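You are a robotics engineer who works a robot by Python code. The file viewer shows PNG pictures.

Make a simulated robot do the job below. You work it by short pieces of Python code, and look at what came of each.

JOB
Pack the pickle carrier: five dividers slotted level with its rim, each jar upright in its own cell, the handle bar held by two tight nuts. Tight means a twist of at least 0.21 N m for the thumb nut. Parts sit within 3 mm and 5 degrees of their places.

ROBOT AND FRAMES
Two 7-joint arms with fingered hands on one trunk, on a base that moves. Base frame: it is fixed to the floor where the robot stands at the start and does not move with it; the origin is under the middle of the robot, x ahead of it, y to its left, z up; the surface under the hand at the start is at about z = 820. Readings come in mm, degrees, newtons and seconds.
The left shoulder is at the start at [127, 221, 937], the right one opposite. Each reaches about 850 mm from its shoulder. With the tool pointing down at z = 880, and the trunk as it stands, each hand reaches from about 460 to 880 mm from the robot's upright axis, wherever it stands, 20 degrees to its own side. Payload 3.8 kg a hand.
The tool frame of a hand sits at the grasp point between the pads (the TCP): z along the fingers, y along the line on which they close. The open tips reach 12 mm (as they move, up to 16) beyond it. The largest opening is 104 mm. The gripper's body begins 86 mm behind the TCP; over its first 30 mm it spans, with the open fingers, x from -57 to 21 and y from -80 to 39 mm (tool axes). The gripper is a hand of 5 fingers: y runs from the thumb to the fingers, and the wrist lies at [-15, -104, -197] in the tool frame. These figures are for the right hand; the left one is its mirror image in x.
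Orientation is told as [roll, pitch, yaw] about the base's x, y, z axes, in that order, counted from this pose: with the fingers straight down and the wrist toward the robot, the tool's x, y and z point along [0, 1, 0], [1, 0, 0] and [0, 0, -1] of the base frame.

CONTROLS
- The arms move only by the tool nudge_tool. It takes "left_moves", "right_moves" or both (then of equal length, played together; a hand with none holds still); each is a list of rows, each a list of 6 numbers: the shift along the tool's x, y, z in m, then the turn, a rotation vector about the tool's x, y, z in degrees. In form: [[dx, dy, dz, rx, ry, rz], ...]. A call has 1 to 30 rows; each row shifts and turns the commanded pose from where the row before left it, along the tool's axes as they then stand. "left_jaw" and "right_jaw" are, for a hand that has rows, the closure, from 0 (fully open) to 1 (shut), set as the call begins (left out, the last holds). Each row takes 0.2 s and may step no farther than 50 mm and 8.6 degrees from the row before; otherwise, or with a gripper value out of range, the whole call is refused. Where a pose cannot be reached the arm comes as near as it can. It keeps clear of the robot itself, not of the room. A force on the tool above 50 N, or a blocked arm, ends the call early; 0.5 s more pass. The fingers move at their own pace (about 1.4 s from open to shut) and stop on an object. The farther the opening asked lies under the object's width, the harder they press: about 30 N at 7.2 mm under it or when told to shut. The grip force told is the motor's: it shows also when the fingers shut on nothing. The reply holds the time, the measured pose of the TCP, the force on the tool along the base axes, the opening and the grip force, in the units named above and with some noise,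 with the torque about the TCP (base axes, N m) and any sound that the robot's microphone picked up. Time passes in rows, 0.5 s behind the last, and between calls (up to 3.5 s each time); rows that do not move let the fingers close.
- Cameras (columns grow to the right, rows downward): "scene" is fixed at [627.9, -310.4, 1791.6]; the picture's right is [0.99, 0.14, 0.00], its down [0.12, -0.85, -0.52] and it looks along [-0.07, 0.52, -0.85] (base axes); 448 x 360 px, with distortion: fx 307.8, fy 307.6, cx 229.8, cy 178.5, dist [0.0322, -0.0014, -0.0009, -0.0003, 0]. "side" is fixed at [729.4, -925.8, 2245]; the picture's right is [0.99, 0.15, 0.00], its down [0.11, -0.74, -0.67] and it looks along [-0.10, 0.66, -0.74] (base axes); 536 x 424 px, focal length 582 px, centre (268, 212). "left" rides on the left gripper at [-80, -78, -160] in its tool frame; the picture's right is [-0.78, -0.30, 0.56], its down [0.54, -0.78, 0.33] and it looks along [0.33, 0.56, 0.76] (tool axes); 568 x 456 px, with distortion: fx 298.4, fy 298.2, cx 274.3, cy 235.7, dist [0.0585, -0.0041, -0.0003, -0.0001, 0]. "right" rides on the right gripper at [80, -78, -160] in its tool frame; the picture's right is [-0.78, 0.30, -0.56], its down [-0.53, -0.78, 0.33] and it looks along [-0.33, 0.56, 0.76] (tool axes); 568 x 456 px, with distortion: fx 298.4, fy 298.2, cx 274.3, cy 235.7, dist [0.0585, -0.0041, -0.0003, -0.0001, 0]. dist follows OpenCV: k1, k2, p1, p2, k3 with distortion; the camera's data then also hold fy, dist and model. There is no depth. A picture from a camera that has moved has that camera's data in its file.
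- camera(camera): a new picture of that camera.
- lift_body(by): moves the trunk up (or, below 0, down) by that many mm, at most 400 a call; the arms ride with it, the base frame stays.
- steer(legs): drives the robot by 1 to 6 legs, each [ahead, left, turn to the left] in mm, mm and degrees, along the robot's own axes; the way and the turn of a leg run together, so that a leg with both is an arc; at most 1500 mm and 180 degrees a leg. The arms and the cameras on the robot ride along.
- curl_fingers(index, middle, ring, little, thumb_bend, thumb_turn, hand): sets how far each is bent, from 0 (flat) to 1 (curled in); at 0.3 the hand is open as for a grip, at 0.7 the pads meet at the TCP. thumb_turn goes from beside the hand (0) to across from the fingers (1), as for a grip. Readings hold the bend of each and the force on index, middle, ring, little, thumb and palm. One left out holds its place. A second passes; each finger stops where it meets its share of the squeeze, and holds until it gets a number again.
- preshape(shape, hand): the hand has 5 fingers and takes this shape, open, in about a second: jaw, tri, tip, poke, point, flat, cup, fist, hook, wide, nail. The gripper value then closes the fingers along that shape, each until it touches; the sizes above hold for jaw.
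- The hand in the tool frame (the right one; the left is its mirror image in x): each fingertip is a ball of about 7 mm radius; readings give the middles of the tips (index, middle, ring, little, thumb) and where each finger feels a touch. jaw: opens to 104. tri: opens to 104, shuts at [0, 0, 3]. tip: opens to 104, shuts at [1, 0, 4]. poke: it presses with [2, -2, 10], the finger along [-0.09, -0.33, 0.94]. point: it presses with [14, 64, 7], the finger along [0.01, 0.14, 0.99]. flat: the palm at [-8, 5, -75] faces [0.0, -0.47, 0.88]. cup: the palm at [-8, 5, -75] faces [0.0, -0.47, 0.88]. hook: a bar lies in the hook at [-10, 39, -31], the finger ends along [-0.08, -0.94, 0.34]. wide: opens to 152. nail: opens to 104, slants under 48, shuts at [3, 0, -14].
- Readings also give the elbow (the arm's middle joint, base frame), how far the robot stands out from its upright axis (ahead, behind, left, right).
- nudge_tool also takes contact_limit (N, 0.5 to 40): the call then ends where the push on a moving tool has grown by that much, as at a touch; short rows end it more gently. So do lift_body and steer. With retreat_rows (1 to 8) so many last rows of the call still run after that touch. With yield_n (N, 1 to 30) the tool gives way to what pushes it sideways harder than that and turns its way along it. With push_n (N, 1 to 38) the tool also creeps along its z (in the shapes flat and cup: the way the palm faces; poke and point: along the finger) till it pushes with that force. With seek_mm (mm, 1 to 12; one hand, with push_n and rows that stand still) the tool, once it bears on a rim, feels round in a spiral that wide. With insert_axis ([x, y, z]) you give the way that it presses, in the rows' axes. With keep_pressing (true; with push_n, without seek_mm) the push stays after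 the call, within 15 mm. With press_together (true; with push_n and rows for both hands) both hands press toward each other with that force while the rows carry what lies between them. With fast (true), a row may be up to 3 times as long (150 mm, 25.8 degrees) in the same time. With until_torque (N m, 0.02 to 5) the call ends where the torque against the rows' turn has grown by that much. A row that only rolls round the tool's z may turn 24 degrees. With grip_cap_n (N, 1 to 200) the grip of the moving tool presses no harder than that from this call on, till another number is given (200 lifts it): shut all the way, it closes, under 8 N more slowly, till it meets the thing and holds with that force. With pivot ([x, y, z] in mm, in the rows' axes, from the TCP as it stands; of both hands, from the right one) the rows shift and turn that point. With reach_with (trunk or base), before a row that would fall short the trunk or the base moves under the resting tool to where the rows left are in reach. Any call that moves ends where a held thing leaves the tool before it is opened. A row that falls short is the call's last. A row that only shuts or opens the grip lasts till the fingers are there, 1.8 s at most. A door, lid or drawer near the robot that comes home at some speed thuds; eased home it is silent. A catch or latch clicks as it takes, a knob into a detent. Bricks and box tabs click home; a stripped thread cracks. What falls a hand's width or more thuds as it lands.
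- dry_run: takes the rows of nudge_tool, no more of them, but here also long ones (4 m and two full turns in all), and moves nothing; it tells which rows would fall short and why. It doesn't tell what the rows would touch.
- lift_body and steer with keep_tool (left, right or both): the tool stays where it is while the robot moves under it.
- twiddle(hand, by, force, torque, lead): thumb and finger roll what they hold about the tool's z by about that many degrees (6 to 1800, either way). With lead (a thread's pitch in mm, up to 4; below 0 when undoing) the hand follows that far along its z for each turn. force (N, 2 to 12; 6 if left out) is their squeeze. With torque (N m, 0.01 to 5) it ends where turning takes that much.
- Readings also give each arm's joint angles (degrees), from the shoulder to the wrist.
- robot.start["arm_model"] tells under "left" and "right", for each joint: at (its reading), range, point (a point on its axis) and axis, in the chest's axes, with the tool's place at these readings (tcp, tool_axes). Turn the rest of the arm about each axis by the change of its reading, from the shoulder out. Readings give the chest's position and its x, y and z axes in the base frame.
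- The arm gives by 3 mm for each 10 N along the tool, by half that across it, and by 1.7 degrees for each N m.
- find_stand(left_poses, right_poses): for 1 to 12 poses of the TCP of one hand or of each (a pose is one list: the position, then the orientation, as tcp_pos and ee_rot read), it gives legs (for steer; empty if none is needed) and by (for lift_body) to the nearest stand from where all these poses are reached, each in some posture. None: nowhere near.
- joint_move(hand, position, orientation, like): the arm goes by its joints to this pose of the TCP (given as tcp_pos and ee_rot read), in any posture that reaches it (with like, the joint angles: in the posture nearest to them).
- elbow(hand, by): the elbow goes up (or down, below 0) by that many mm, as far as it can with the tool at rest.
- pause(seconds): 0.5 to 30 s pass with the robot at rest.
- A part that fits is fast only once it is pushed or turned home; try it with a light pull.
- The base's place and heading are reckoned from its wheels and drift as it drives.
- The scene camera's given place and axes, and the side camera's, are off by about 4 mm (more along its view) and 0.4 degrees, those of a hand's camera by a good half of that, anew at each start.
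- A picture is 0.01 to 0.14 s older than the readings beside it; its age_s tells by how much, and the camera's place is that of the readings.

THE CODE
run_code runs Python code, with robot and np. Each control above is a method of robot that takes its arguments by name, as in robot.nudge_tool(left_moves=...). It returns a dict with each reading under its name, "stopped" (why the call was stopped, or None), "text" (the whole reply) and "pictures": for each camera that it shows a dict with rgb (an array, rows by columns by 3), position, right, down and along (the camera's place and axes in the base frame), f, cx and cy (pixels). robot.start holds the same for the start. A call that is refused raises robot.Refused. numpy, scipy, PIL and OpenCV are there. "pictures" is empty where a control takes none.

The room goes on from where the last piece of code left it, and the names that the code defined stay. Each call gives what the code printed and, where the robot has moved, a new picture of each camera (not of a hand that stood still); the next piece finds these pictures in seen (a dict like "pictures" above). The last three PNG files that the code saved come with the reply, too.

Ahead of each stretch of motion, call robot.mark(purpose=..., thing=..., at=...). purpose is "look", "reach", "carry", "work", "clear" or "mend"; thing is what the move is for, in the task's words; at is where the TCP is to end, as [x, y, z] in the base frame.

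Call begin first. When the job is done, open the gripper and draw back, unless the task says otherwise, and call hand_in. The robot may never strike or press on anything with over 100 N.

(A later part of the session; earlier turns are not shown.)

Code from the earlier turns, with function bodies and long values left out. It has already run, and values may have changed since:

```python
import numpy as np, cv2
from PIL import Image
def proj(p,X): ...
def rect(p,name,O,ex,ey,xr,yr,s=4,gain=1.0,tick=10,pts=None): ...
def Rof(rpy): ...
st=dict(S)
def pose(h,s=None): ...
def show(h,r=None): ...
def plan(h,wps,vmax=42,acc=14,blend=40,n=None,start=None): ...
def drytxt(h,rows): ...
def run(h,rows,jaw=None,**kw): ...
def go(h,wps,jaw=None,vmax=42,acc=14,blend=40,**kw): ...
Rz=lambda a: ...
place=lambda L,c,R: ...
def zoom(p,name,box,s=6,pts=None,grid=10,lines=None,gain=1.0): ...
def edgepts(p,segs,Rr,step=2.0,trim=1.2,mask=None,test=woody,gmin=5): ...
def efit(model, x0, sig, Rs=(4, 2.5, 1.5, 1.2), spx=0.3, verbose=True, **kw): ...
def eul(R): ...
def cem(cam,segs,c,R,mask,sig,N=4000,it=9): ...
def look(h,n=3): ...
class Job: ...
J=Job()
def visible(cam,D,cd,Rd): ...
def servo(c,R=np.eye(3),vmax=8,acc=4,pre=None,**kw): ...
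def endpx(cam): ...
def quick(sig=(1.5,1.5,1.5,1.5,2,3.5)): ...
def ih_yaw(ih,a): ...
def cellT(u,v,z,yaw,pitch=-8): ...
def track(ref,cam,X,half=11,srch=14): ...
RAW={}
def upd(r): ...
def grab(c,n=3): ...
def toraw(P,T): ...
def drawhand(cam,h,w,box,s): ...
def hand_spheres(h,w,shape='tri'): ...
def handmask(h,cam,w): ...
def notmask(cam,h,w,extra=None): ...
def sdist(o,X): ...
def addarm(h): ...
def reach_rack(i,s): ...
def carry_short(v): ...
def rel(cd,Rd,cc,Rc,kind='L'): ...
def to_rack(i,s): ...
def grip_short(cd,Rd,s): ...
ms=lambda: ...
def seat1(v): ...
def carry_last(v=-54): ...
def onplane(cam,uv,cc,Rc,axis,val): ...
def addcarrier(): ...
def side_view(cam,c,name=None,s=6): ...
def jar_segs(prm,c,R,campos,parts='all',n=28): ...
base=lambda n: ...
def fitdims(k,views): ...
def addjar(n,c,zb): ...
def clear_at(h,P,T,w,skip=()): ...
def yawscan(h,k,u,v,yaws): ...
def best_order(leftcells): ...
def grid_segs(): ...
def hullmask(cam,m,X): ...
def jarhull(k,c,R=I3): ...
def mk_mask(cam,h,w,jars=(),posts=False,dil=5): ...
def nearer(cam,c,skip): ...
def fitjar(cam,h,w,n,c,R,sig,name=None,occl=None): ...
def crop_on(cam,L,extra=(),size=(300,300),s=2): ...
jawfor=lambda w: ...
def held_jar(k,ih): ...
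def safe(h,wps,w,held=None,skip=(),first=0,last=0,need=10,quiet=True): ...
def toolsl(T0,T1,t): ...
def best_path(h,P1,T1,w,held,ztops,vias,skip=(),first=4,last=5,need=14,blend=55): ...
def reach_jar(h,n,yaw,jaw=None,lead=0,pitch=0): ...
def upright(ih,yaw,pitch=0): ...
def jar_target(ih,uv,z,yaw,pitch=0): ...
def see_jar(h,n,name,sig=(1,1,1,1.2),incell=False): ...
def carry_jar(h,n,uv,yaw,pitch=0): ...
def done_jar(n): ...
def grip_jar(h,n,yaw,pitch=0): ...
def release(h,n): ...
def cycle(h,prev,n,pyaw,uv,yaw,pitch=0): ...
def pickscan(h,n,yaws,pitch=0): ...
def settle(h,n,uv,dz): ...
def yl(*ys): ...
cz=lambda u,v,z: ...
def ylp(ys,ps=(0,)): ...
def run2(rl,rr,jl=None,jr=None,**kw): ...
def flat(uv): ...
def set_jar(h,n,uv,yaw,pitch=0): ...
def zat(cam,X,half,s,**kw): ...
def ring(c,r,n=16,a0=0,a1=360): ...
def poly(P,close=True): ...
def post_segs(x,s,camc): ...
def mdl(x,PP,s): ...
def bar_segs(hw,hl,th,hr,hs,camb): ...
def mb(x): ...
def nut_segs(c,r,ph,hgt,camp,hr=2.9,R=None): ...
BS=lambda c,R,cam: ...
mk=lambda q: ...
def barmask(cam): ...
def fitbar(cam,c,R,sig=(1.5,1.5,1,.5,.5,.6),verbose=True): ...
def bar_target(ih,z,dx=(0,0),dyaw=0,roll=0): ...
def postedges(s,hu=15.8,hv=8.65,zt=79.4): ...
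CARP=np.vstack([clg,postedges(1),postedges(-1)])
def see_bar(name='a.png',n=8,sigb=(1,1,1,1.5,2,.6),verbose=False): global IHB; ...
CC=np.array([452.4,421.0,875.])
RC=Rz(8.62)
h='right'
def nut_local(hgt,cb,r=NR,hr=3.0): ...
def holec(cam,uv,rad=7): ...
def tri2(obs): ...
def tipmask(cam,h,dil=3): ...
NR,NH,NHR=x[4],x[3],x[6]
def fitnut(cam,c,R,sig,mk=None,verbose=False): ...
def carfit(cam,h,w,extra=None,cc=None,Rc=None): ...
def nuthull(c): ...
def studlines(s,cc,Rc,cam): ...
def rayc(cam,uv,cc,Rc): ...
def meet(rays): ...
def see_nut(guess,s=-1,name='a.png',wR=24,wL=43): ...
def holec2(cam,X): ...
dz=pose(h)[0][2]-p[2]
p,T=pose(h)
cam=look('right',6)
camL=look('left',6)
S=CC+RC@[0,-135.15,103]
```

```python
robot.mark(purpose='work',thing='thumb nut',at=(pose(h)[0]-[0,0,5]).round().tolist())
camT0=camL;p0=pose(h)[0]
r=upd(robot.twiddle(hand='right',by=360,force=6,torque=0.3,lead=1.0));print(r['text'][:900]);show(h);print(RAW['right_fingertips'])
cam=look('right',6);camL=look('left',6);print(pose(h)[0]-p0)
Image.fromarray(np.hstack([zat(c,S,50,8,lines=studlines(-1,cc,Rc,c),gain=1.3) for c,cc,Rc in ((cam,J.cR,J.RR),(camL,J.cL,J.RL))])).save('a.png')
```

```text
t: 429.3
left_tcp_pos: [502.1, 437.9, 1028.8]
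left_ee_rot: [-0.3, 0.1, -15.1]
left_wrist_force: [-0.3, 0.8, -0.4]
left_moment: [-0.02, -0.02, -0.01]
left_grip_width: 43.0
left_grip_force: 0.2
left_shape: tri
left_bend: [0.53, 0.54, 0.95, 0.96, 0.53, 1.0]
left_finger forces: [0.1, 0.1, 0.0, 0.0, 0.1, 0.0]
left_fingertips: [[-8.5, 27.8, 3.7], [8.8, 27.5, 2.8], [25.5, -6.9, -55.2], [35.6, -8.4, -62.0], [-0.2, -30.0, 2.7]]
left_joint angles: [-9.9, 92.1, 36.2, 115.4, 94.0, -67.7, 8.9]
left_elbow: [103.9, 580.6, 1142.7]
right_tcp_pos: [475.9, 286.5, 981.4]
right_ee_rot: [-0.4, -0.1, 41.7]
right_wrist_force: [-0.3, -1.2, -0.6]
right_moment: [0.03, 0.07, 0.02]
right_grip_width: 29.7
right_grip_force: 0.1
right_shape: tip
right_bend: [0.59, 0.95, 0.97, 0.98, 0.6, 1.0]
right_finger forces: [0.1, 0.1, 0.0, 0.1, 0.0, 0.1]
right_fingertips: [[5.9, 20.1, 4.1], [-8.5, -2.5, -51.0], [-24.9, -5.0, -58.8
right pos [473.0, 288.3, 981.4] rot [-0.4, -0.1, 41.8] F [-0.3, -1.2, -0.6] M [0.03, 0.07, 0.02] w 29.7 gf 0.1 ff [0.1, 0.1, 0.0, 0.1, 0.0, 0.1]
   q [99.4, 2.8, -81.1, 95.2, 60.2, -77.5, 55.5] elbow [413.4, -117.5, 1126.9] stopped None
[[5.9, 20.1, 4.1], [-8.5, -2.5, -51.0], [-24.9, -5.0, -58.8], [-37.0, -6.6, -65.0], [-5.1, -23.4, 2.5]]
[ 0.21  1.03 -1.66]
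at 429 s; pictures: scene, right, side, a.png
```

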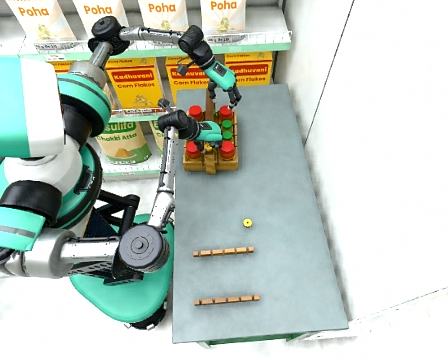

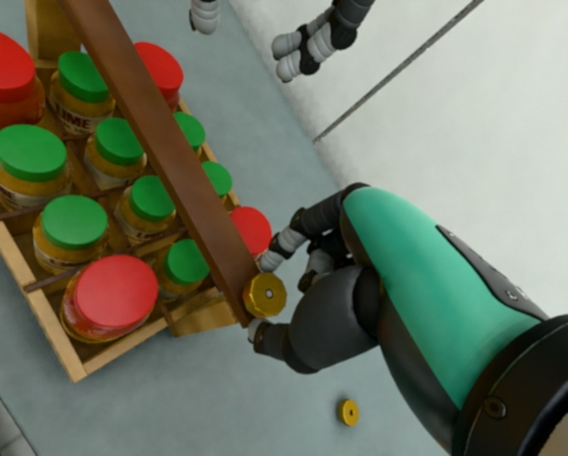

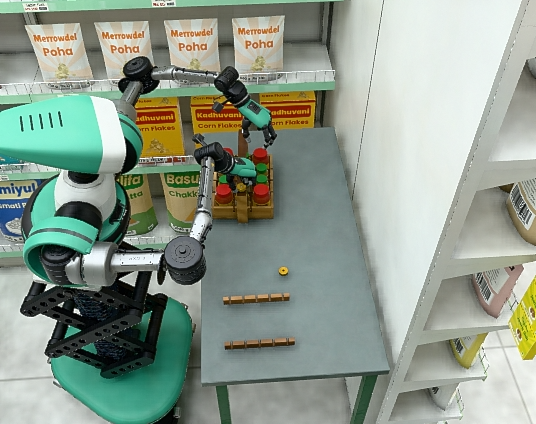

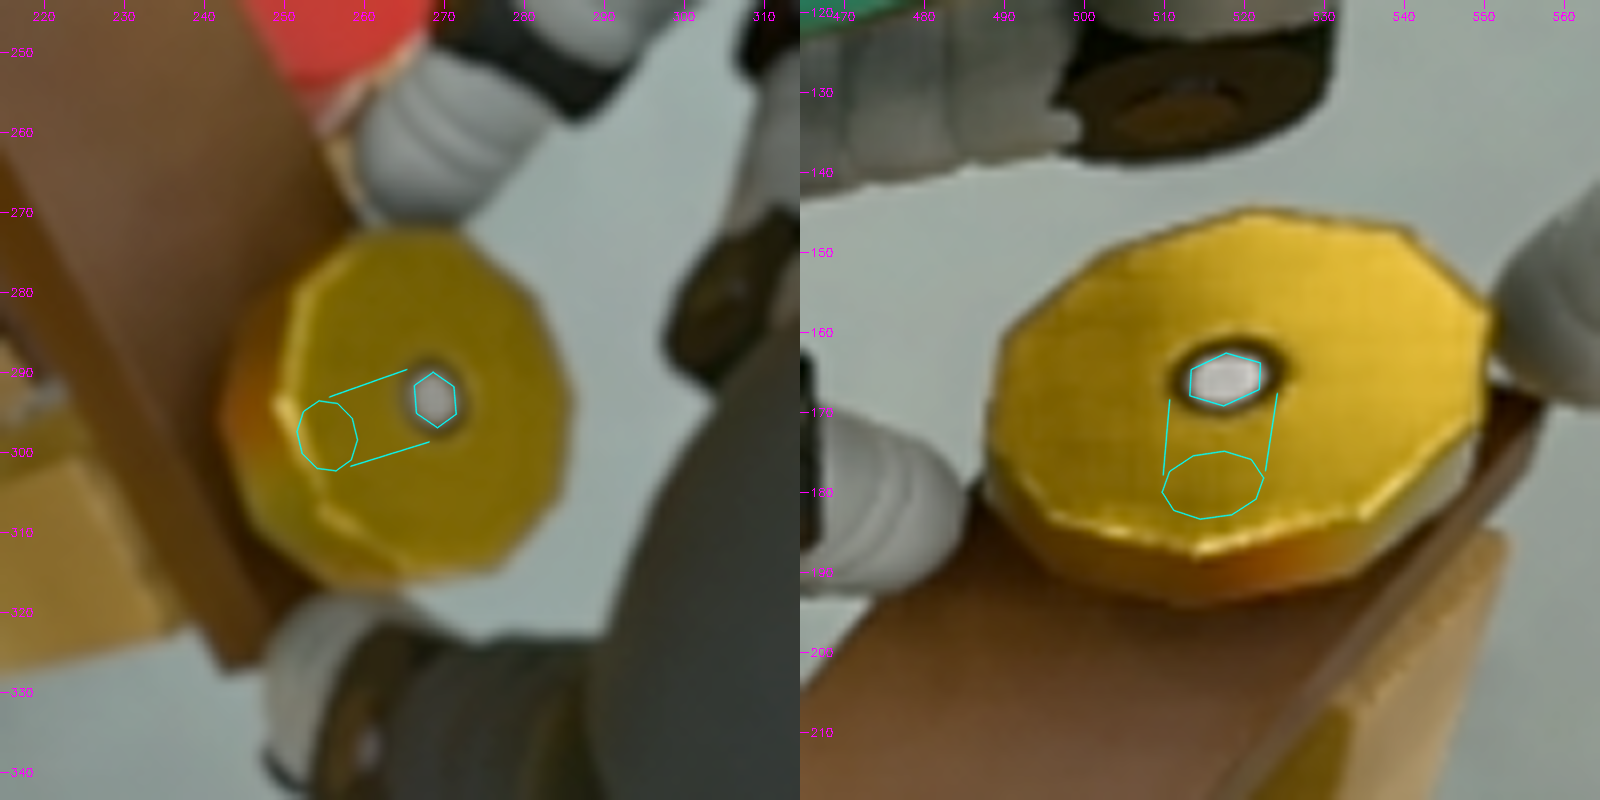

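```python
def tail(r): print([l for l in r['text'].split('\n') if not l.startswith(('left_','right_','chest','stands','robot x','trunk'))])
tail(r)
def nutview(name='a.png'):
    cam=look('right',6);camL=look('left',6)
    Image.fromarray(np.hstack([zat(c,S,50,8,lines=studlines(-1,cc,Rc,c),gain=1.3) for c,cc,Rc in ((cam,J.cR,J.RR),(camL,J.cL,J.RL))])).save(name);return cam,camL
r=upd(robot.twiddle(hand='right',by=1800,force=6,torque=0.3,lead=1.0));tail(r);show(h);print(RAW['right_fingertips'])
cam,camL=nutview();print(pose(h)[0]-p0)
```

```text
['t: 429.3', 'fingers rolled: 363.0', 'strokes: 10']
['t: 499.6', 'fingers rolled: 949.0', 'strokes: 22']
right pos [469.7, 276.7, 979.3] rot [-0.6, -0.3, -20.1] F [0.1, 0.8, 0.4] M [-0.03, 0.01, -0.03] w 31.2 gf 0.0 ff [0.0, 0.1, 0.0, 0.0, 0.1, 0.0]
   q [98.1, -16.3, -80.2, 78.4, 50.9, -115.2, 107.1] elbow [382.5, -26.0, 1124.1] stopped None
[[0.7, 21.9, 3.7], [-7.6, -3.8, -47.2], [-24.8, -7.2, -54.4], [-36.1, -8.0, -61.7], [-0.2, -23.8, 2.6]]
[ -3.91 -11.07  -4.08]
at 500 s; pictures: scene, right, side, a.png
```

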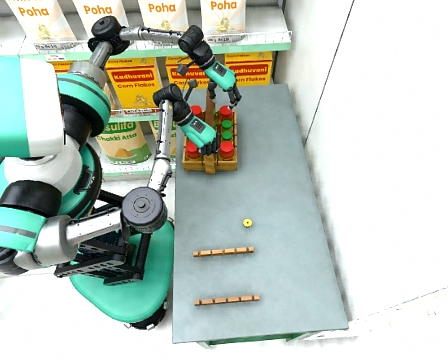

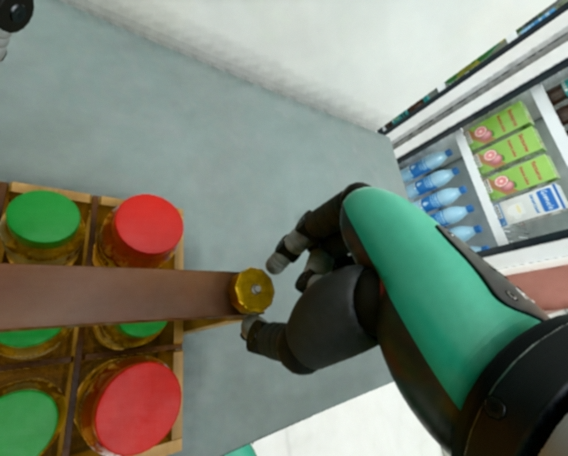

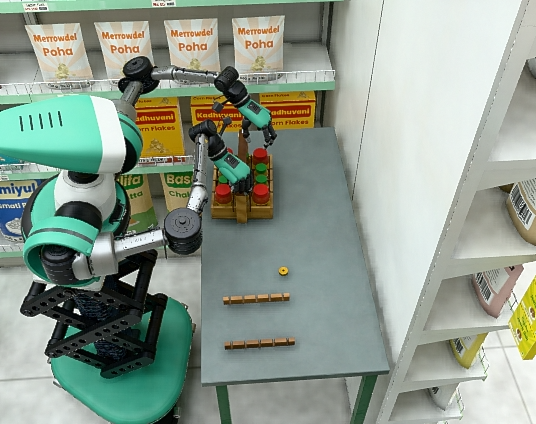

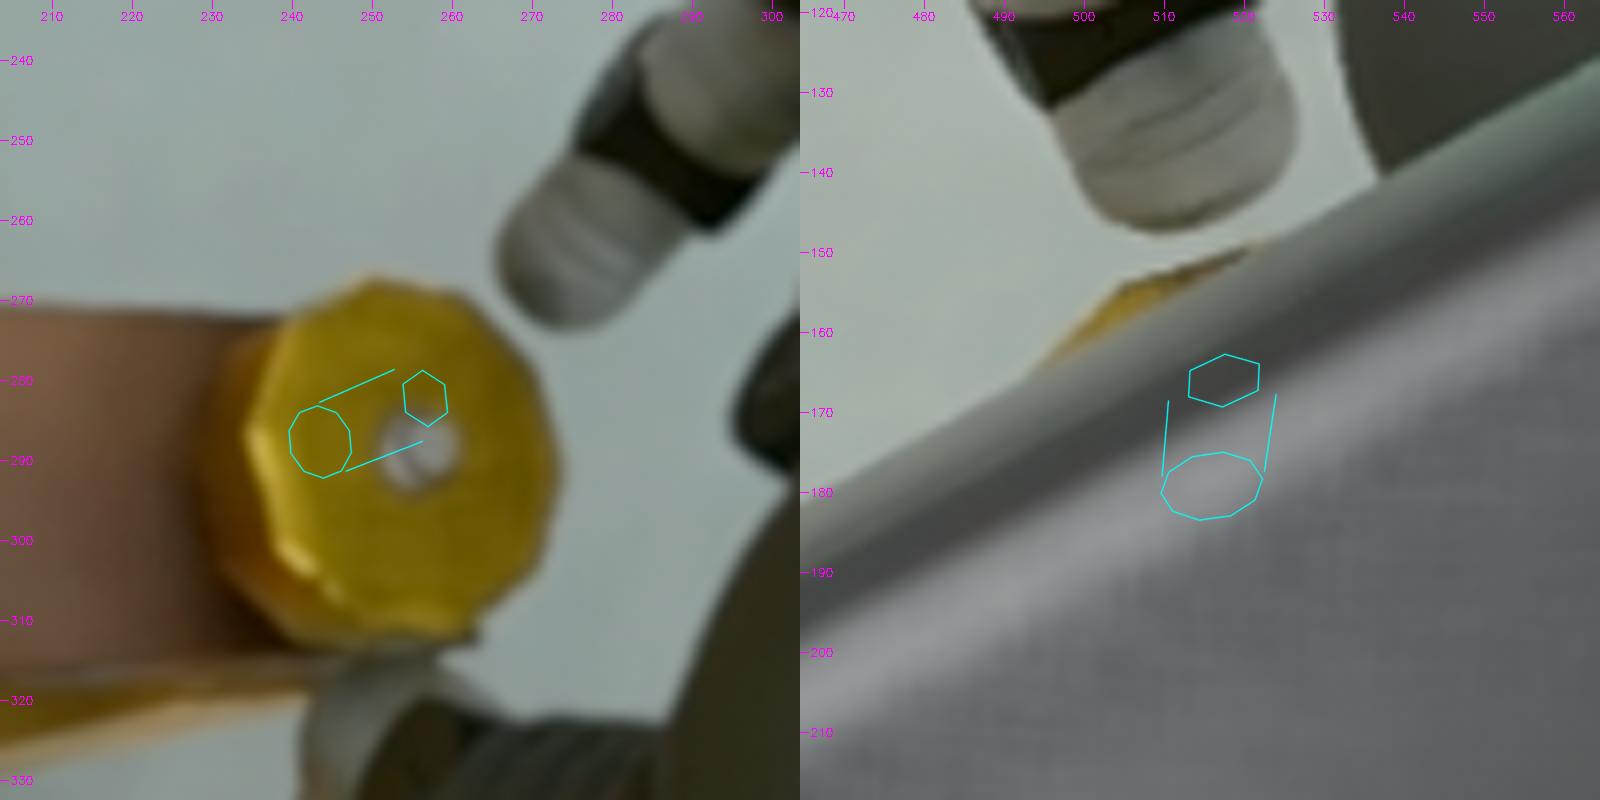

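```python
print(r['text']);print([k for k in r.keys()])
cn=CC+RC@[0,-135,106]
cR2,RR2=carfit(cam,'right',31,[nuthull(cn)],J.cR,J.RR);print(J.cR,eul(J.RR),'->',cR2,eul(RR2))
Image.fromarray(np.hstack([zoom(camT0,None,(250,150,568,456),3),zoom(camL,None,(250,150,568,456),3)])).save('a.png')
for X in (CC+RC@[60,-87,44],CC+RC@[60,27,32],CC+RC@[-60,27,32],CC+RC@[60,87,44],CC+RC@[-60,-27,32]):
    g=lambda p:p['rgb'].astype(np.float32);a=proj(camT0,X)[0]
    cl_=dict(camT0);cl_['rgb']=camL['rgb']
    try: b,s=track(camT0,cl_,X,half=28,srch=10);print(a.round(),(b-a).round(2),round(float(s),3))
    except Exception as e: print(e)
zoom(cam,'b.png',(0,150,320,456),4,lines=list(place(CARP,cR2,RR2))+studlines(-1,cR2,RR2,cam))
```

```text
t: 499.6
left_tcp_pos: [502.1, 437.9, 1028.8]
left_ee_rot: [-0.3, 0.1, -15.1]
left_wrist_force: [-0.6, -0.6, -0.4]
left_mean force: [0.13, -0.1, -0.1]
left_moment: [-0.02, 0.0, 0.03]
left_grip_width: 43.0
left_grip_force: 0.1
left_shape: tri
left_bend: [0.53, 0.54, 0.95, 0.96, 0.53, 1.0]
left_finger forces: [0.0, 0.0, 0.1, 0.0, 0.0, 0.1]
left_fingertips: [[-8.5, 27.8, 3.7], [8.8, 27.5, 2.8], [25.5, -6.9, -55.2], [35.6, -8.4, -62.0], [-0.2, -30.0, 2.7]]
left_joint angles: [-9.9, 92.1, 36.2, 115.4, 93.9, -67.6, 8.9]
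left_elbow: [103.9, 580.6, 1142.7]
right_tcp_pos: [472.6, 274.9, 979.3]
right_ee_rot: [-0.6, -0.3, -20.2]
right_wrist_force: [0.1, 0.8, 0.4]
right_mean force: [-1.11, -2.15, -0.36]
right_moment: [-0.03, 0.01, -0.03]
right_grip_width: 31.2
right_grip_force: 0.0
right_shape: tip
right_bend: [0.58, 0.93, 0.95, 0.96, 0.58, 1.0]
right_finger forces: [0.0, 0.1, 0.0, 0.0, 0.1, 0.0]
right_fingertips: [[0.7, 21.9, 3.7], [-7.6, -3.8, -47.2], [-24.8, -7.2, -54.4], [-36.1, -8.0, -61.7], [-0.2, -23.8, 2.6]]
right_joint angles: [98.1, -16.3, -80.2, 78.4, 50.9, -115.2, 107.1]
right_elbow: [384.9, -27.7, 1124.1]
trunk travel left (down, up): [-204.0, 252.0]
robot x, y, heading: [52.5, 57.1, 3.9]
stands out: [544.0, 362.0, 577.0, 343.0]
chest position: [67.5, 64.4, 1132.2]
chest axes: [[0.9837, 0.0685, -0.1661], [-0.0695, 0.9976, -0.0001], [0.1657, 0.0116, 0.9861]]
fingers rolled: 949.0
strokes: 22
['stopped', 'text', 't', 'left_tcp_pos', 'left_ee_rot', 'left_wrist_force', 'left_mean force', 'left_moment', 'left_grip_width', 'left_grip_force', 'left_shape', 'left_bend', 'left_finger forces', 'left_fingertips', 'left_joint angles', 'left_elbow', 'right_tcp_pos', 'right_ee_rot', 'right_wrist_force', 'right_mean force', 'right_moment', 'right_grip_width', 'right_grip_force', 'right_shape', 'right_bend', 'right_finger forces', 'right_fingertips', 'right_joint angles', 'right_elbow', 'trunk travel left (down, up)', 'robot x, y, heading', 'stands out', 'chest position', 'chest axes', 'fingers rolled', 'strokes', 'pictures']
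n [395] mad px 0.15 x [-0.02 -0.01 -0.29 -0.01 -0.21  0.08] sd [0.03 0.03 0.22 0.12 0.06 0.02]
[451.83 421.26 873.67] [0.08 0.25 8.8 ] -> [450.88 420.62 872.81] [ 0.19 -0.13  8.16]
[400. 222.] [0. 0.] 0.0
[330. 320.] [-6.88 -1.03] 0.433
[452. 439.] [4.23 9.32] 0.629
[287. 368.] [-1.19  1.25] 0.644
[503. 381.] [0. 0.] 0.0
at 500 s; pictures: a.png, b.png
```

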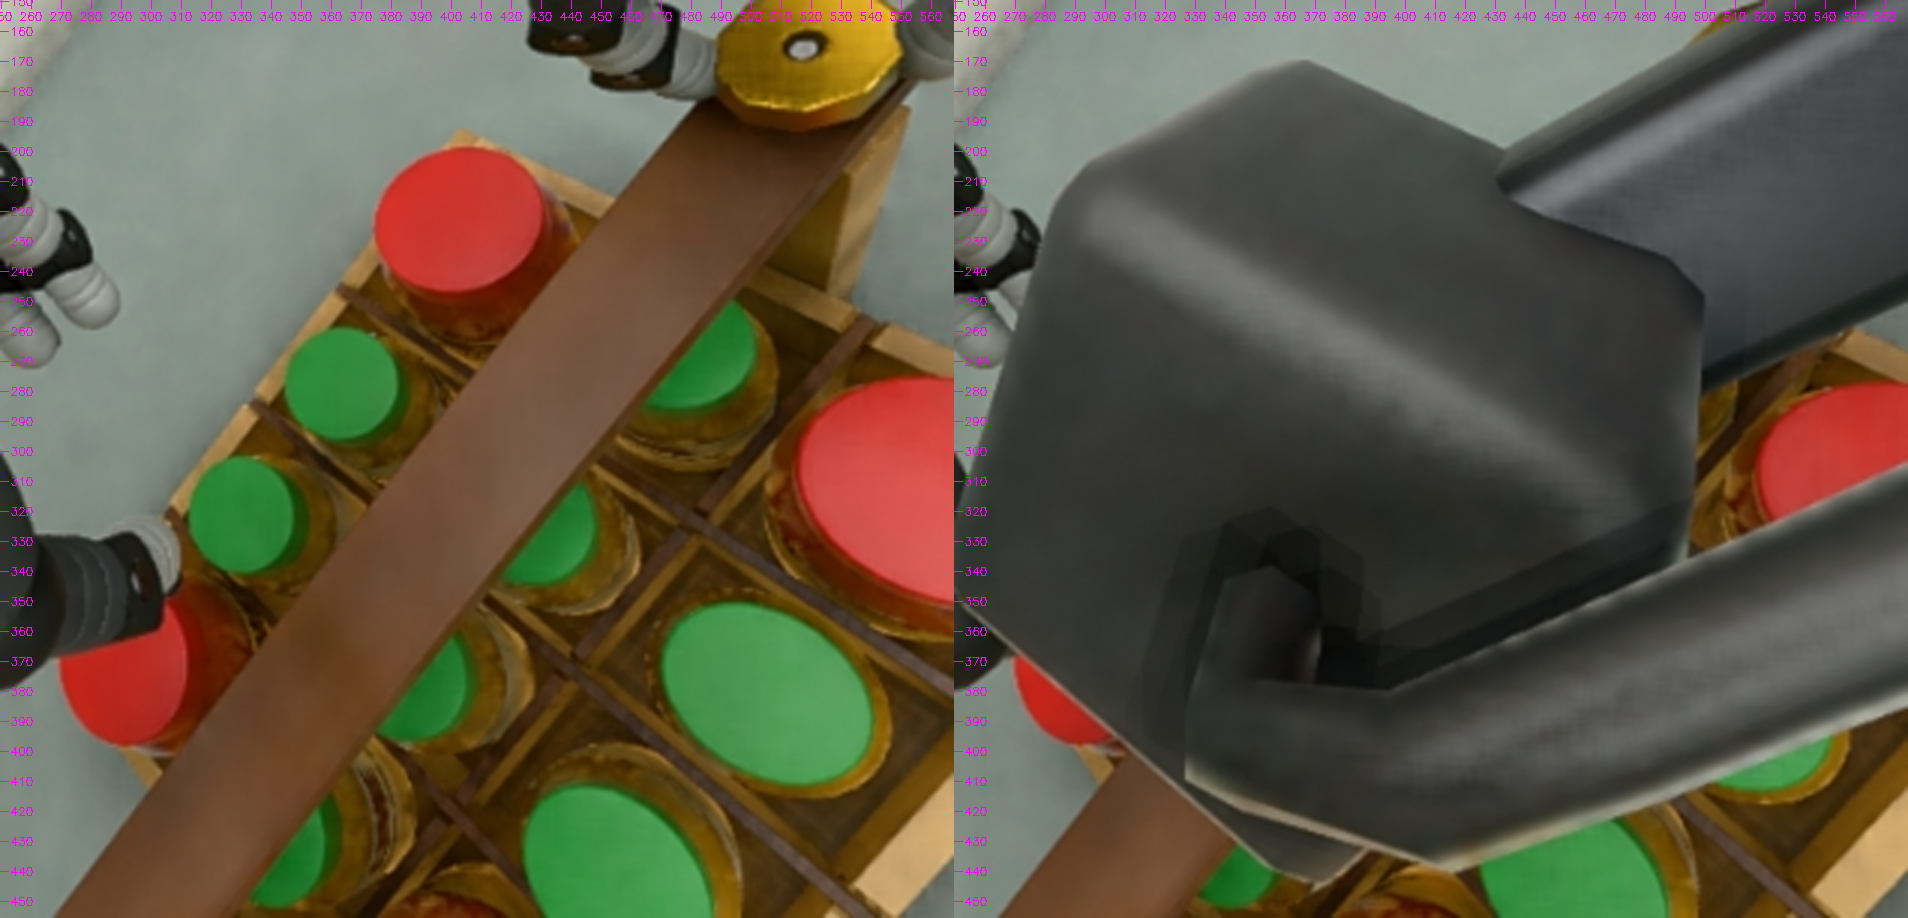

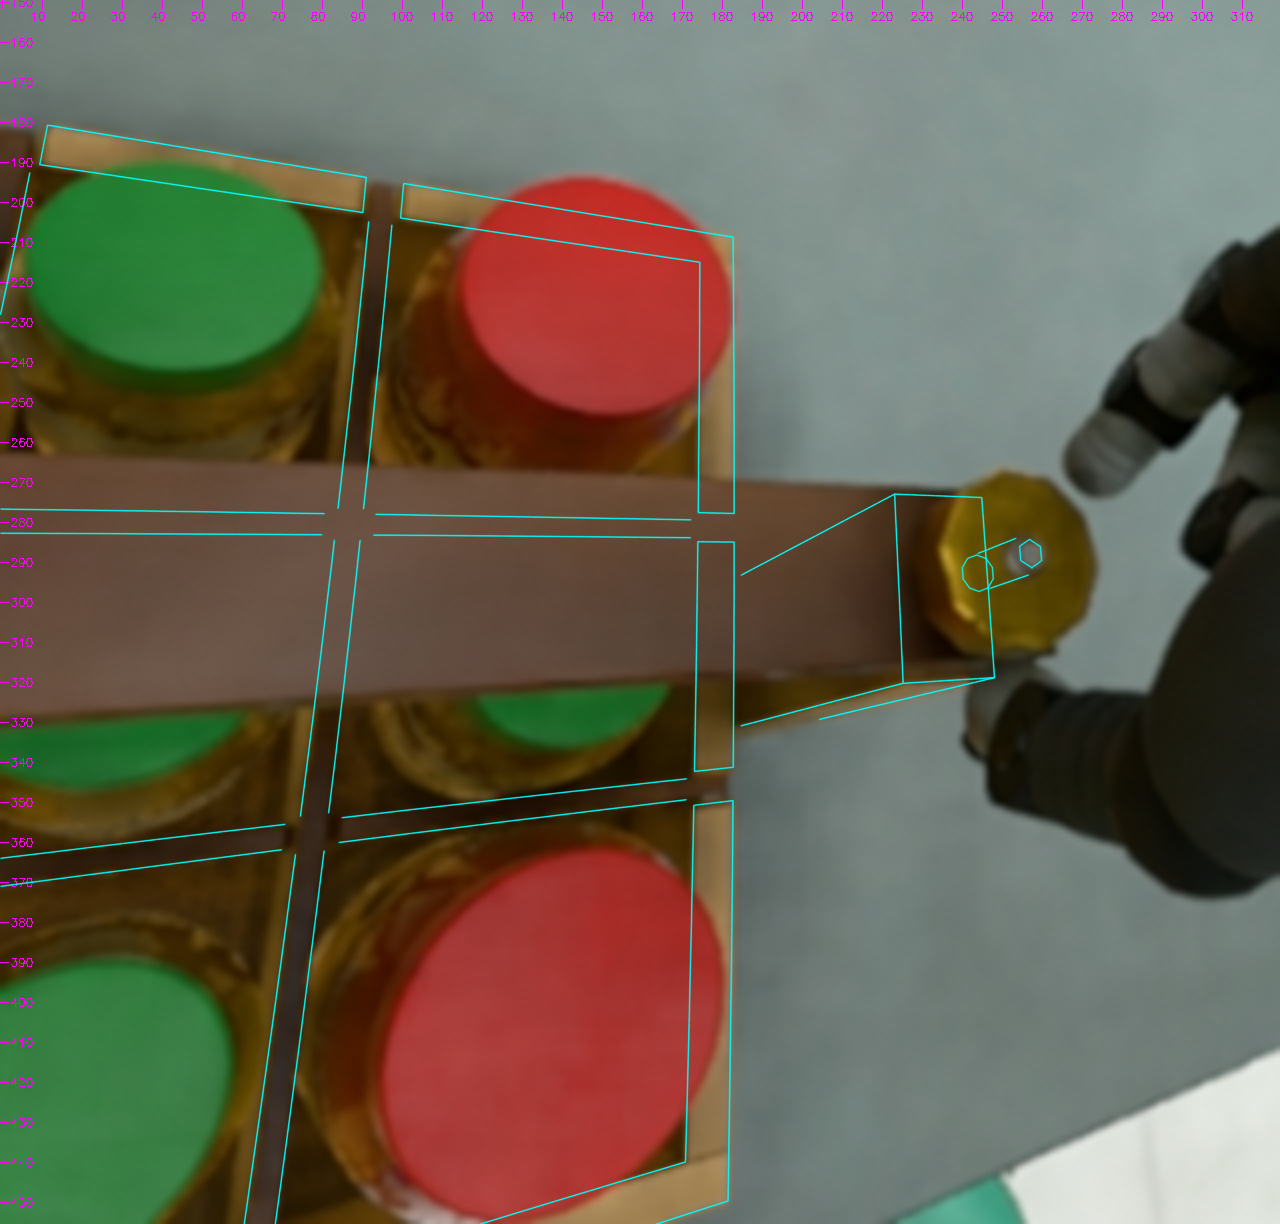

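```python
cam=look('right',10);J.cR,J.RR=carfit(cam,'right',31,[nuthull(cn)],cR2,RR2)
def nut_on_stud(cam,h,cc,Rc,s,z0=104.5,name='a.png'):
    mk=tipmask(cam,h);best=None;tip=cc+Rc@[0,s*135.15,107.7]
    x=efit(lambda x:[(cam,ring(tip+[x[0],x[1],0],2.25,7))],[0,0],[1,1],Rs=(1.5,1.2),test=None,trim=.2,step=1.,verbose=False);print('tip shift',x);tip=tip+[x[0],x[1],0]
    c=tip+[0,0,z0-107.7];cb=cam['position']-c
    def segs(ph): 
        D=nut_local(NH,Rz(ph).T@cb,NR,NHR);return np.vstack([D[:10],D[17:]])
    res=[]
    for ph in range(0,36,6):
        D=segs(ph);c1,R1=cem(cam,D,c,Rz(ph),mk,[.02,.02,1.5,.01,.01,3],N=600,it=5)
        E=edgepts(cam,place(D,c1,R1),1.2,mask=mk,test=None,trim=.6);res.append((len(E),c1,R1,D))
    n,c1,R1,D=max(res,key=lambda a:a[0])
    x=efit(lambda x:[(cam,place(D,c1+[0,0,x[0]],R1@Rz(x[1])),mk)],[0,0],[2,4],Rs=(1.5,1.2,1.),test=None,trim=.6)
    c1=c1+[0,0,x[0]];R1=R1@Rz(x[1]);ph=eul(R1)[2]%36
    print('stud stands out',round(tip[2]-c1[2],2),'vertex phase',round(ph,1),'nut top',c1)
    if name: Image.fromarray(np.hstack([zat(cam,c1,35,11,gain=1.4),zat(cam,c1,35,11,lines=list(place(D,c1,R1))+list(ring(tip,2.25,8)),gain=1.4)])).save(name)
    return c1,ph
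c1,ph=nut_on_stud(cam,'right',J.cR,J.RR,-1);print(pose('right')[0])
```

```text
n [396] mad px 0.17 x [-0.03  0.03 -0.2  -0.05 -0.05  0.09] sd [0.03 0.03 0.22 0.12 0.06 0.02]
tip shift [-0.07 -0.51]
n [73] mad px 0.17 x [0.05 2.73] sd [0.06 0.79]
stud stands out 3.21 vertex phase 19.9 nut top [469.8  285.93 976.78]
[469.44 276.9  978.19]
at 500 s; pictures: a.png
```

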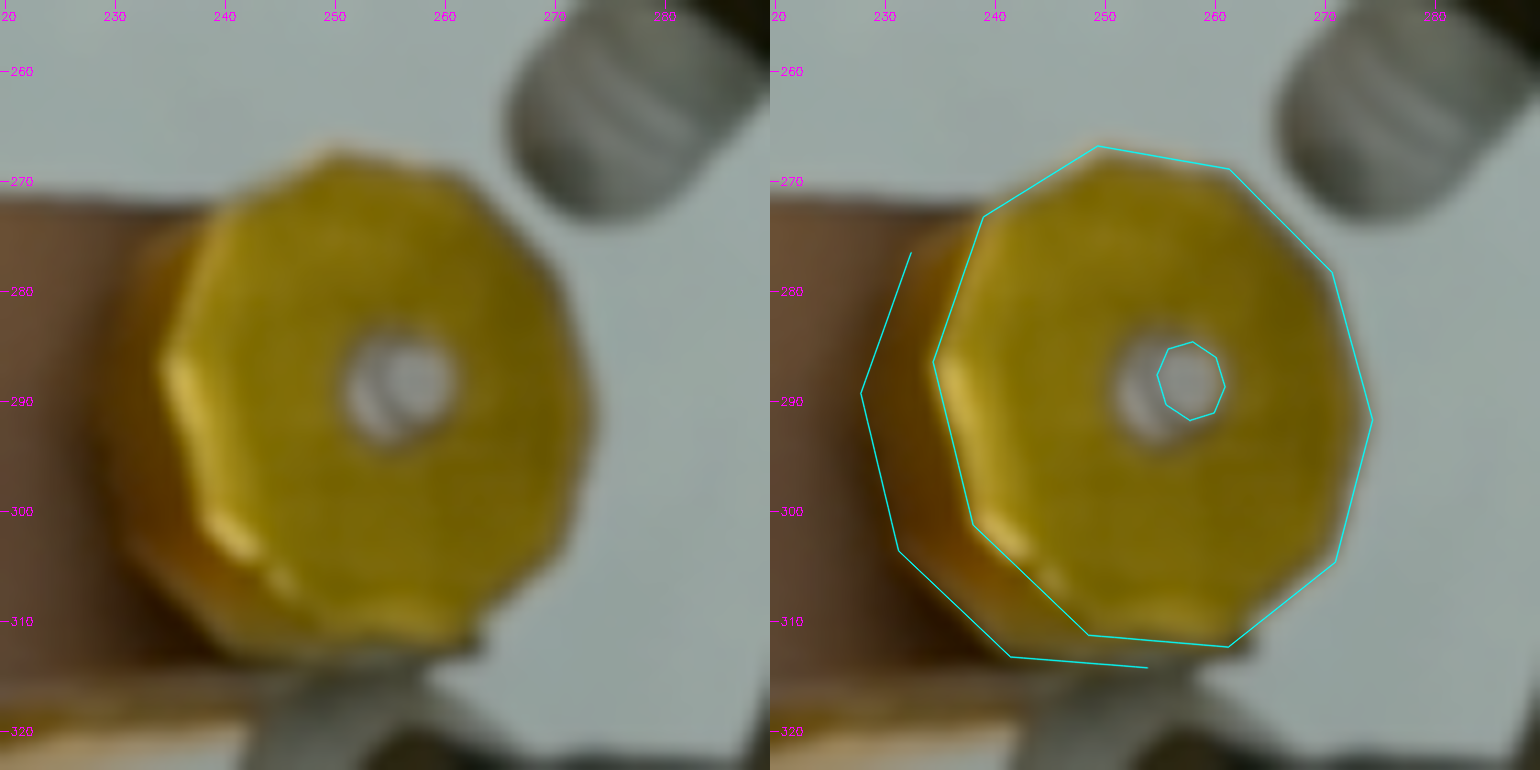

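```python
h='right';Tn=Rof([0,0,37.9]);G=c1+[0,0,-1.0]+Tn@[0.2,0.6,0]
robot.mark(purpose='work',thing='thumb nut',at=G.round().tolist())
p,T=pose(h);rows=plan(h,[(G+[0,0,1.5],Rof([0,0,0]),3),(G,Tn)],vmax=30,acc=10)[0]
print(np.round(np.array(rows)*[1000,1000,1000,1,1,1],1),drytxt(h,rows))
r=run(h,rows,jaw=jawfor(40),contact_limit=6);show(h)
cam=look('right',8);J.cR,J.RR=carfit(cam,'right',40,[nuthull(cn)],J.cR,J.RR);print(J.cR,eul(J.RR))
c1,ph=nut_on_stud(cam,'right',J.cR,J.RR,-1);P,T=pose(h);print(T.T@(c1-P))
```

```text
[[ 0.5 -0.2  0.  -0.   0.  -1.2]
 [ 1.3 -0.3  0.1 -0.   0.1 -2.9]
 [ 2.1 -0.4  0.2 -0.   0.2 -4.6]
 [ 2.4 -0.3  0.2 -0.   0.2 -5.1]
 [ 2.4 -0.1  0.2 -0.   0.2 -5.1]
 [ 0.6  0.   0.2 -0.   0.  -5.1]
 [ 0.   0.   0.2  0.  -0.  -5.1]
 [ 0.   0.   0.2 -0.  -0.  -5.1]
 [ 0.   0.   0.2 -0.  -0.  -5.1]
 [ 0.   0.   0.2 -0.   0.  -5.1]
 [ 0.   0.   0.2 -0.   0.  -5.1]
 [ 0.   0.   0.2 -0.   0.  -4.6]
 [ 0.   0.   0.1 -0.   0.  -2.9]
 [ 0.   0.   0.  -0.   0.  -1.2]] every row is in reach
right pos [470.6, 285.6, 976.4] rot [-0.3, -0.3, 37.9] F [-0.1, -0.3, 0.3] M [0.02, 0.02, -0.02] w 39.5 gf 0.1 ff [0.0, 0.1, 0.0, 0.1, 0.0, 0.1]
   q [105.9, 3.5, -87.8, 96.7, 63.6, -73.8, 63.8] elbow [408.9, -121.5, 1158.3] stopped None
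n [458] mad px 0.18 x [-0.01  0.03  0.18 -0.13  0.42  0.01] sd [0.02 0.02 0.08 0.04 0.05 0.01]
[450.21 421.33 873.65] [-0.05  0.34  8.16]
tip shift [-0.92 -0.14]
n [75] mad px 0.26 x [-0.02  3.49] sd [0.08 0.85]
stud stands out 2.66 vertex phase 20.3 nut top [469.09 287.59 978.8 ]
[ 1.73  0.82 -2.62]
at 503 s; pictures: scene, right, side, a.png
```

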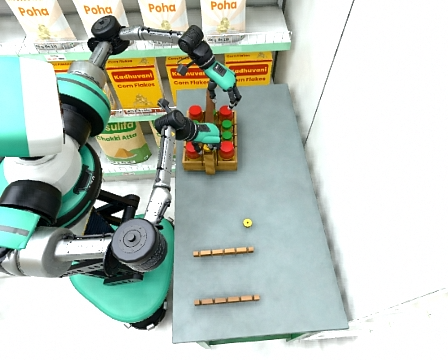

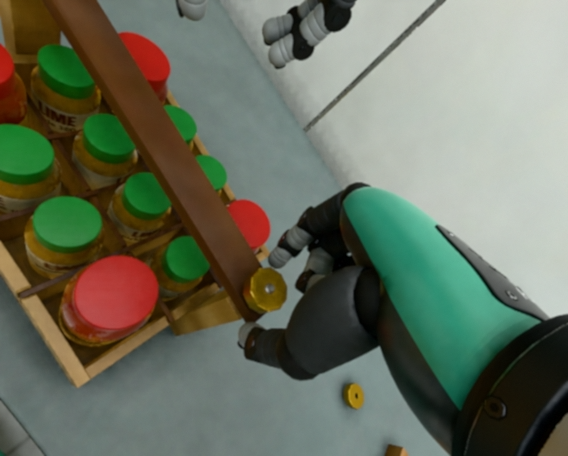

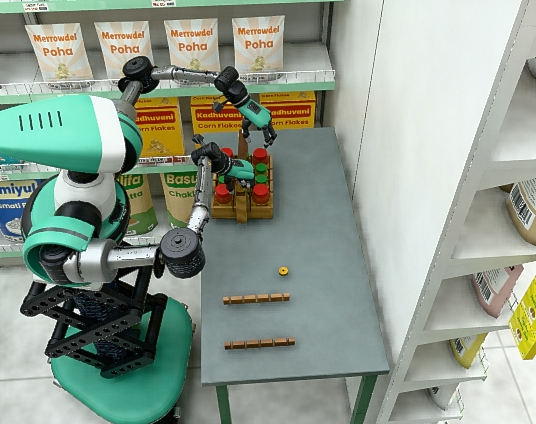

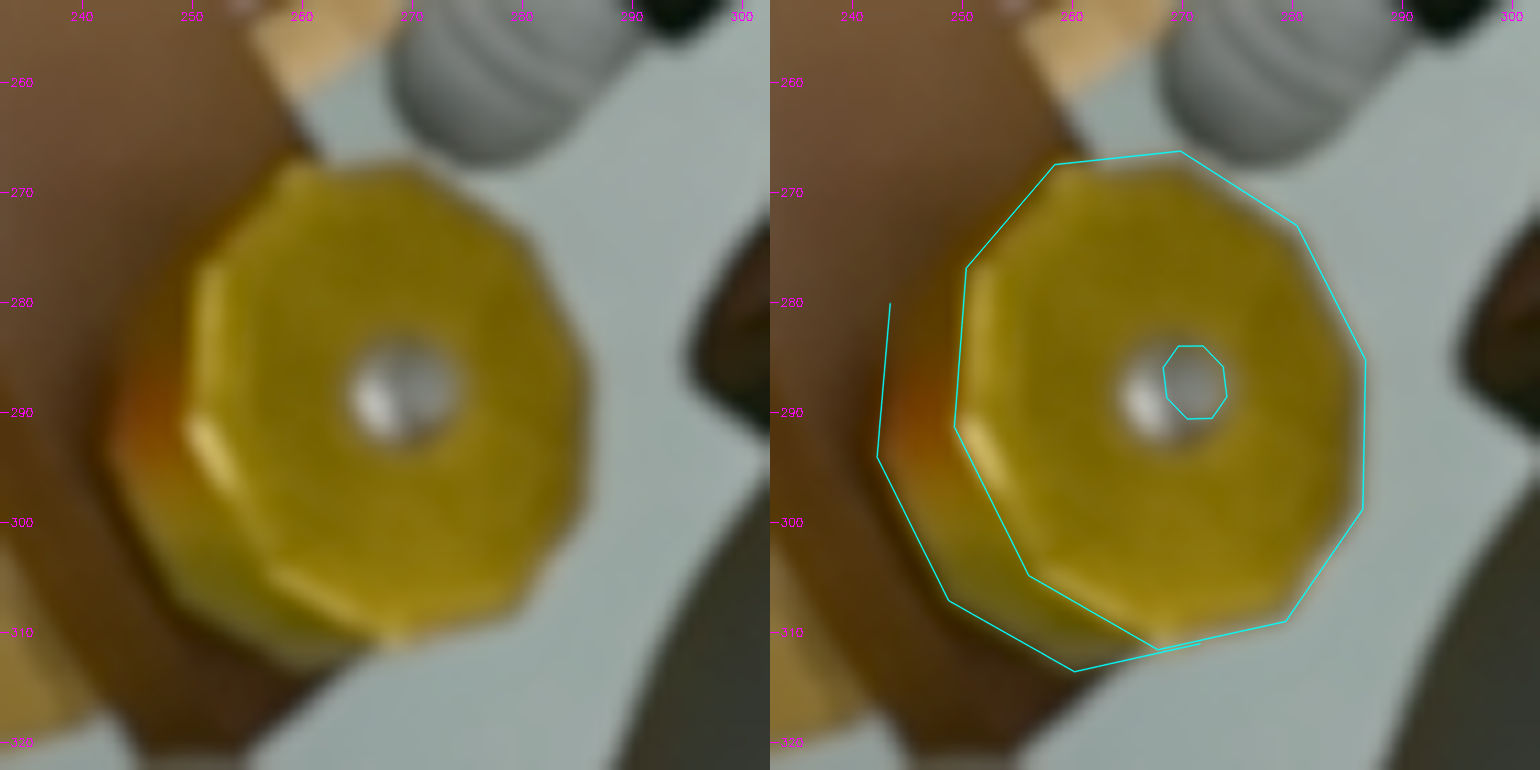

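```python
run(h,[[.0015,.0013,0,0,0,0]],jaw=jawfor(33))
run(h,[[0]*6],jaw=1.0,grip_cap_n=22);show(h)
if st['right_grip_force']<15: upd(robot.pause(seconds=.6));show(h)
print(RAW['right_fingertips'],RAW.get('right_touch'))
camK0=look(h,6)
r=run(h,[[0,0,0,0,0,2.]]*8,until_torque=0.3);show(h);print(RAW['right_fingertips'],RAW.get('right_touch'));tail(r)
cam=look(h,6);Image.fromarray(np.hstack([zoom(c,None,(225,245,315,335),8,gain=1.4) for c in (camK0,cam)])).save('b.png')
```

```text
right pos [468.2, 288.8, 976.3] rot [-0.1, -0.5, 38.0] F [-1.7, 2.1, 0.4] M [0.0, 0.0, 0.06] w 22.2 gf 22.2 ff [17.3, 0.1, 0.0, 0.1, 16.1, 0.0]
   q [105.9, 2.9, -87.7, 96.3, 63.4, -73.8, 64.0] elbow [409.0, -117.5, 1161.2] stopped None
[[1.0, 17.7, 3.6], [-8.1, -4.2, -53.9], [-25.3, -6.9, -61.4], [-35.9, -7.7, -68.6], [1.8, -19.2, 3.2]] [[-0.7, 13.8, 4.2], None, None, None, [-0.8, -15.3, 3.3]]
right pos [468.6, 288.5, 976.0] rot [0.1, -0.2, 21.7] F [-1.2, -0.5, 1.0] M [0.03, 0.0, 0.06] w 22.3 gf 22.2 ff [19.1, 0.0, 0.0, 0.1, 20.5, 0.0]
   q [108.7, -1.8, -88.9, 93.8, 62.5, -82.9, 80.3] elbow [404.5, -92.5, 1170.4] stopped None
[[0.4, 17.2, 2.8], [-7.4, -1.6, -59.3], [-24.4, -4.0, -65.9], [-36.7, -5.7, -70.8], [-0.3, -18.4, 3.1]] [[1.3, 13.5, 3.2], None, None, None, [-1.8, -13.7, 2.9]]
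['t: 507.2', "right joints allow a turn about the tool's z of: [50.0, -130.0]"]
at 507 s; pictures: scene, right, side, b.png
```

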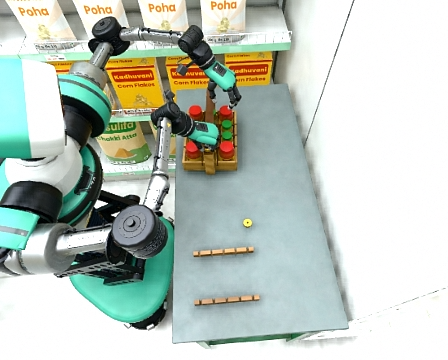

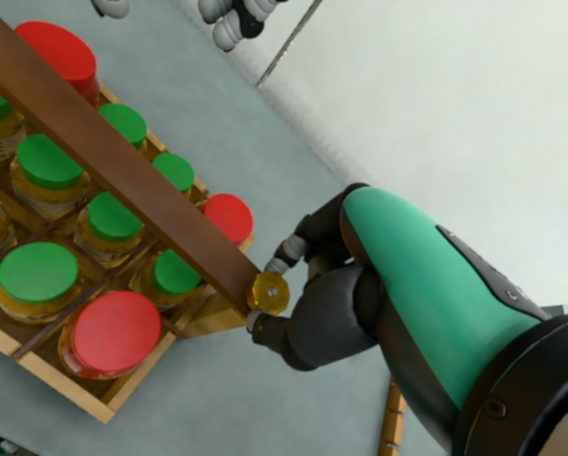

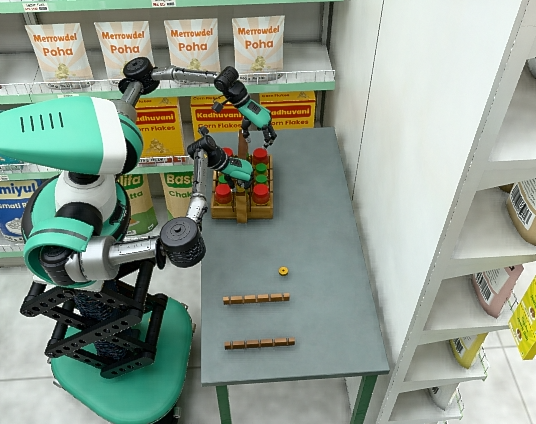

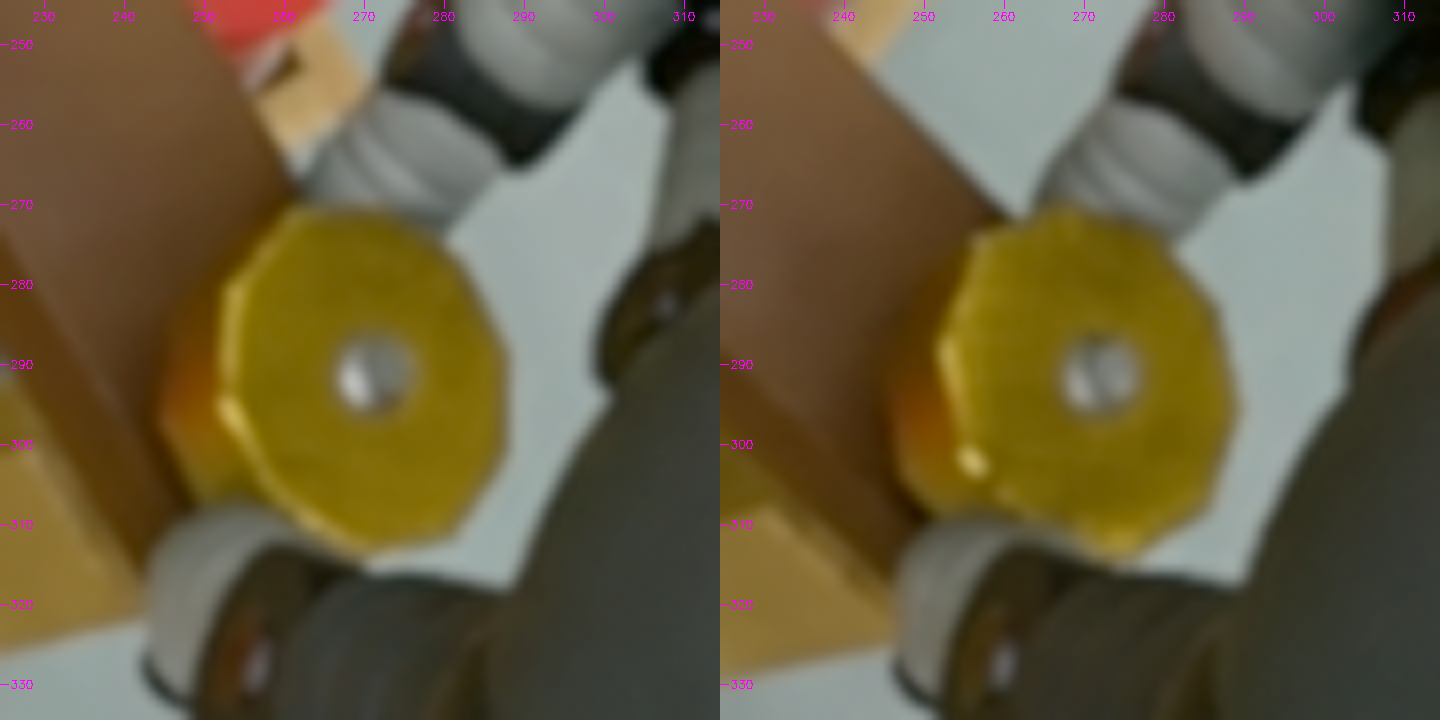

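```python
J.cR,J.RR=carfit(cam,'right',24,[nuthull(cn)],J.cR,J.RR);print(J.cR,eul(J.RR))
c1,ph=nut_on_stud(cam,'right',J.cR,J.RR,-1,name=None)
camL=look('left',8);J.cL,J.RL=carfit(camL,'left',43,[nuthull(cn)],J.cR+[0,0,1.2],J.RR);print(J.cL,eul(J.RL))
ex=np.array([1.,0,0]);ey=np.array([0,1.,0])
ims=[rect(c,None,c1,ex,ey,(-22,22),(-22,22),s=12,gain=1.4) for c in (camK0,cam)]
ims.append(rect(camL,None,J.cL+J.RL@[0,-135.15,104.7],ex,ey,(-22,22),(-22,22),s=12,gain=1.2))
Image.fromarray(np.hstack(ims)).save('a.png')
zoom(camL,'b.png',(400,80,568,240),6)
```

```text
n [493] mad px 0.16 x [ 0.02  0.04  0.27  0.14  0.04 -0.  ] sd [0.03 0.03 0.09 0.07 0.06 0.02]
[451.11 420.8  873.2 ] [0.31 0.34 8.11]
tip shift [-0.41 -0.01]
n [49] mad px 0.22 x [ 0.23 -6.71] sd [0.07 1.01]
stud stands out 3.22 vertex phase 20.6 nut top [470.49 286.51 976.94]
n [555] mad px 0.19 x [ 0.04  0.06 -0.23 -0.12 -0.14  0.02] sd [0.02 0.03 0.1  0.08 0.05 0.02]
[450.32 420.72 874.96] [0.16 0.07 8.04]
at 507 s; pictures: a.png, b.png
```

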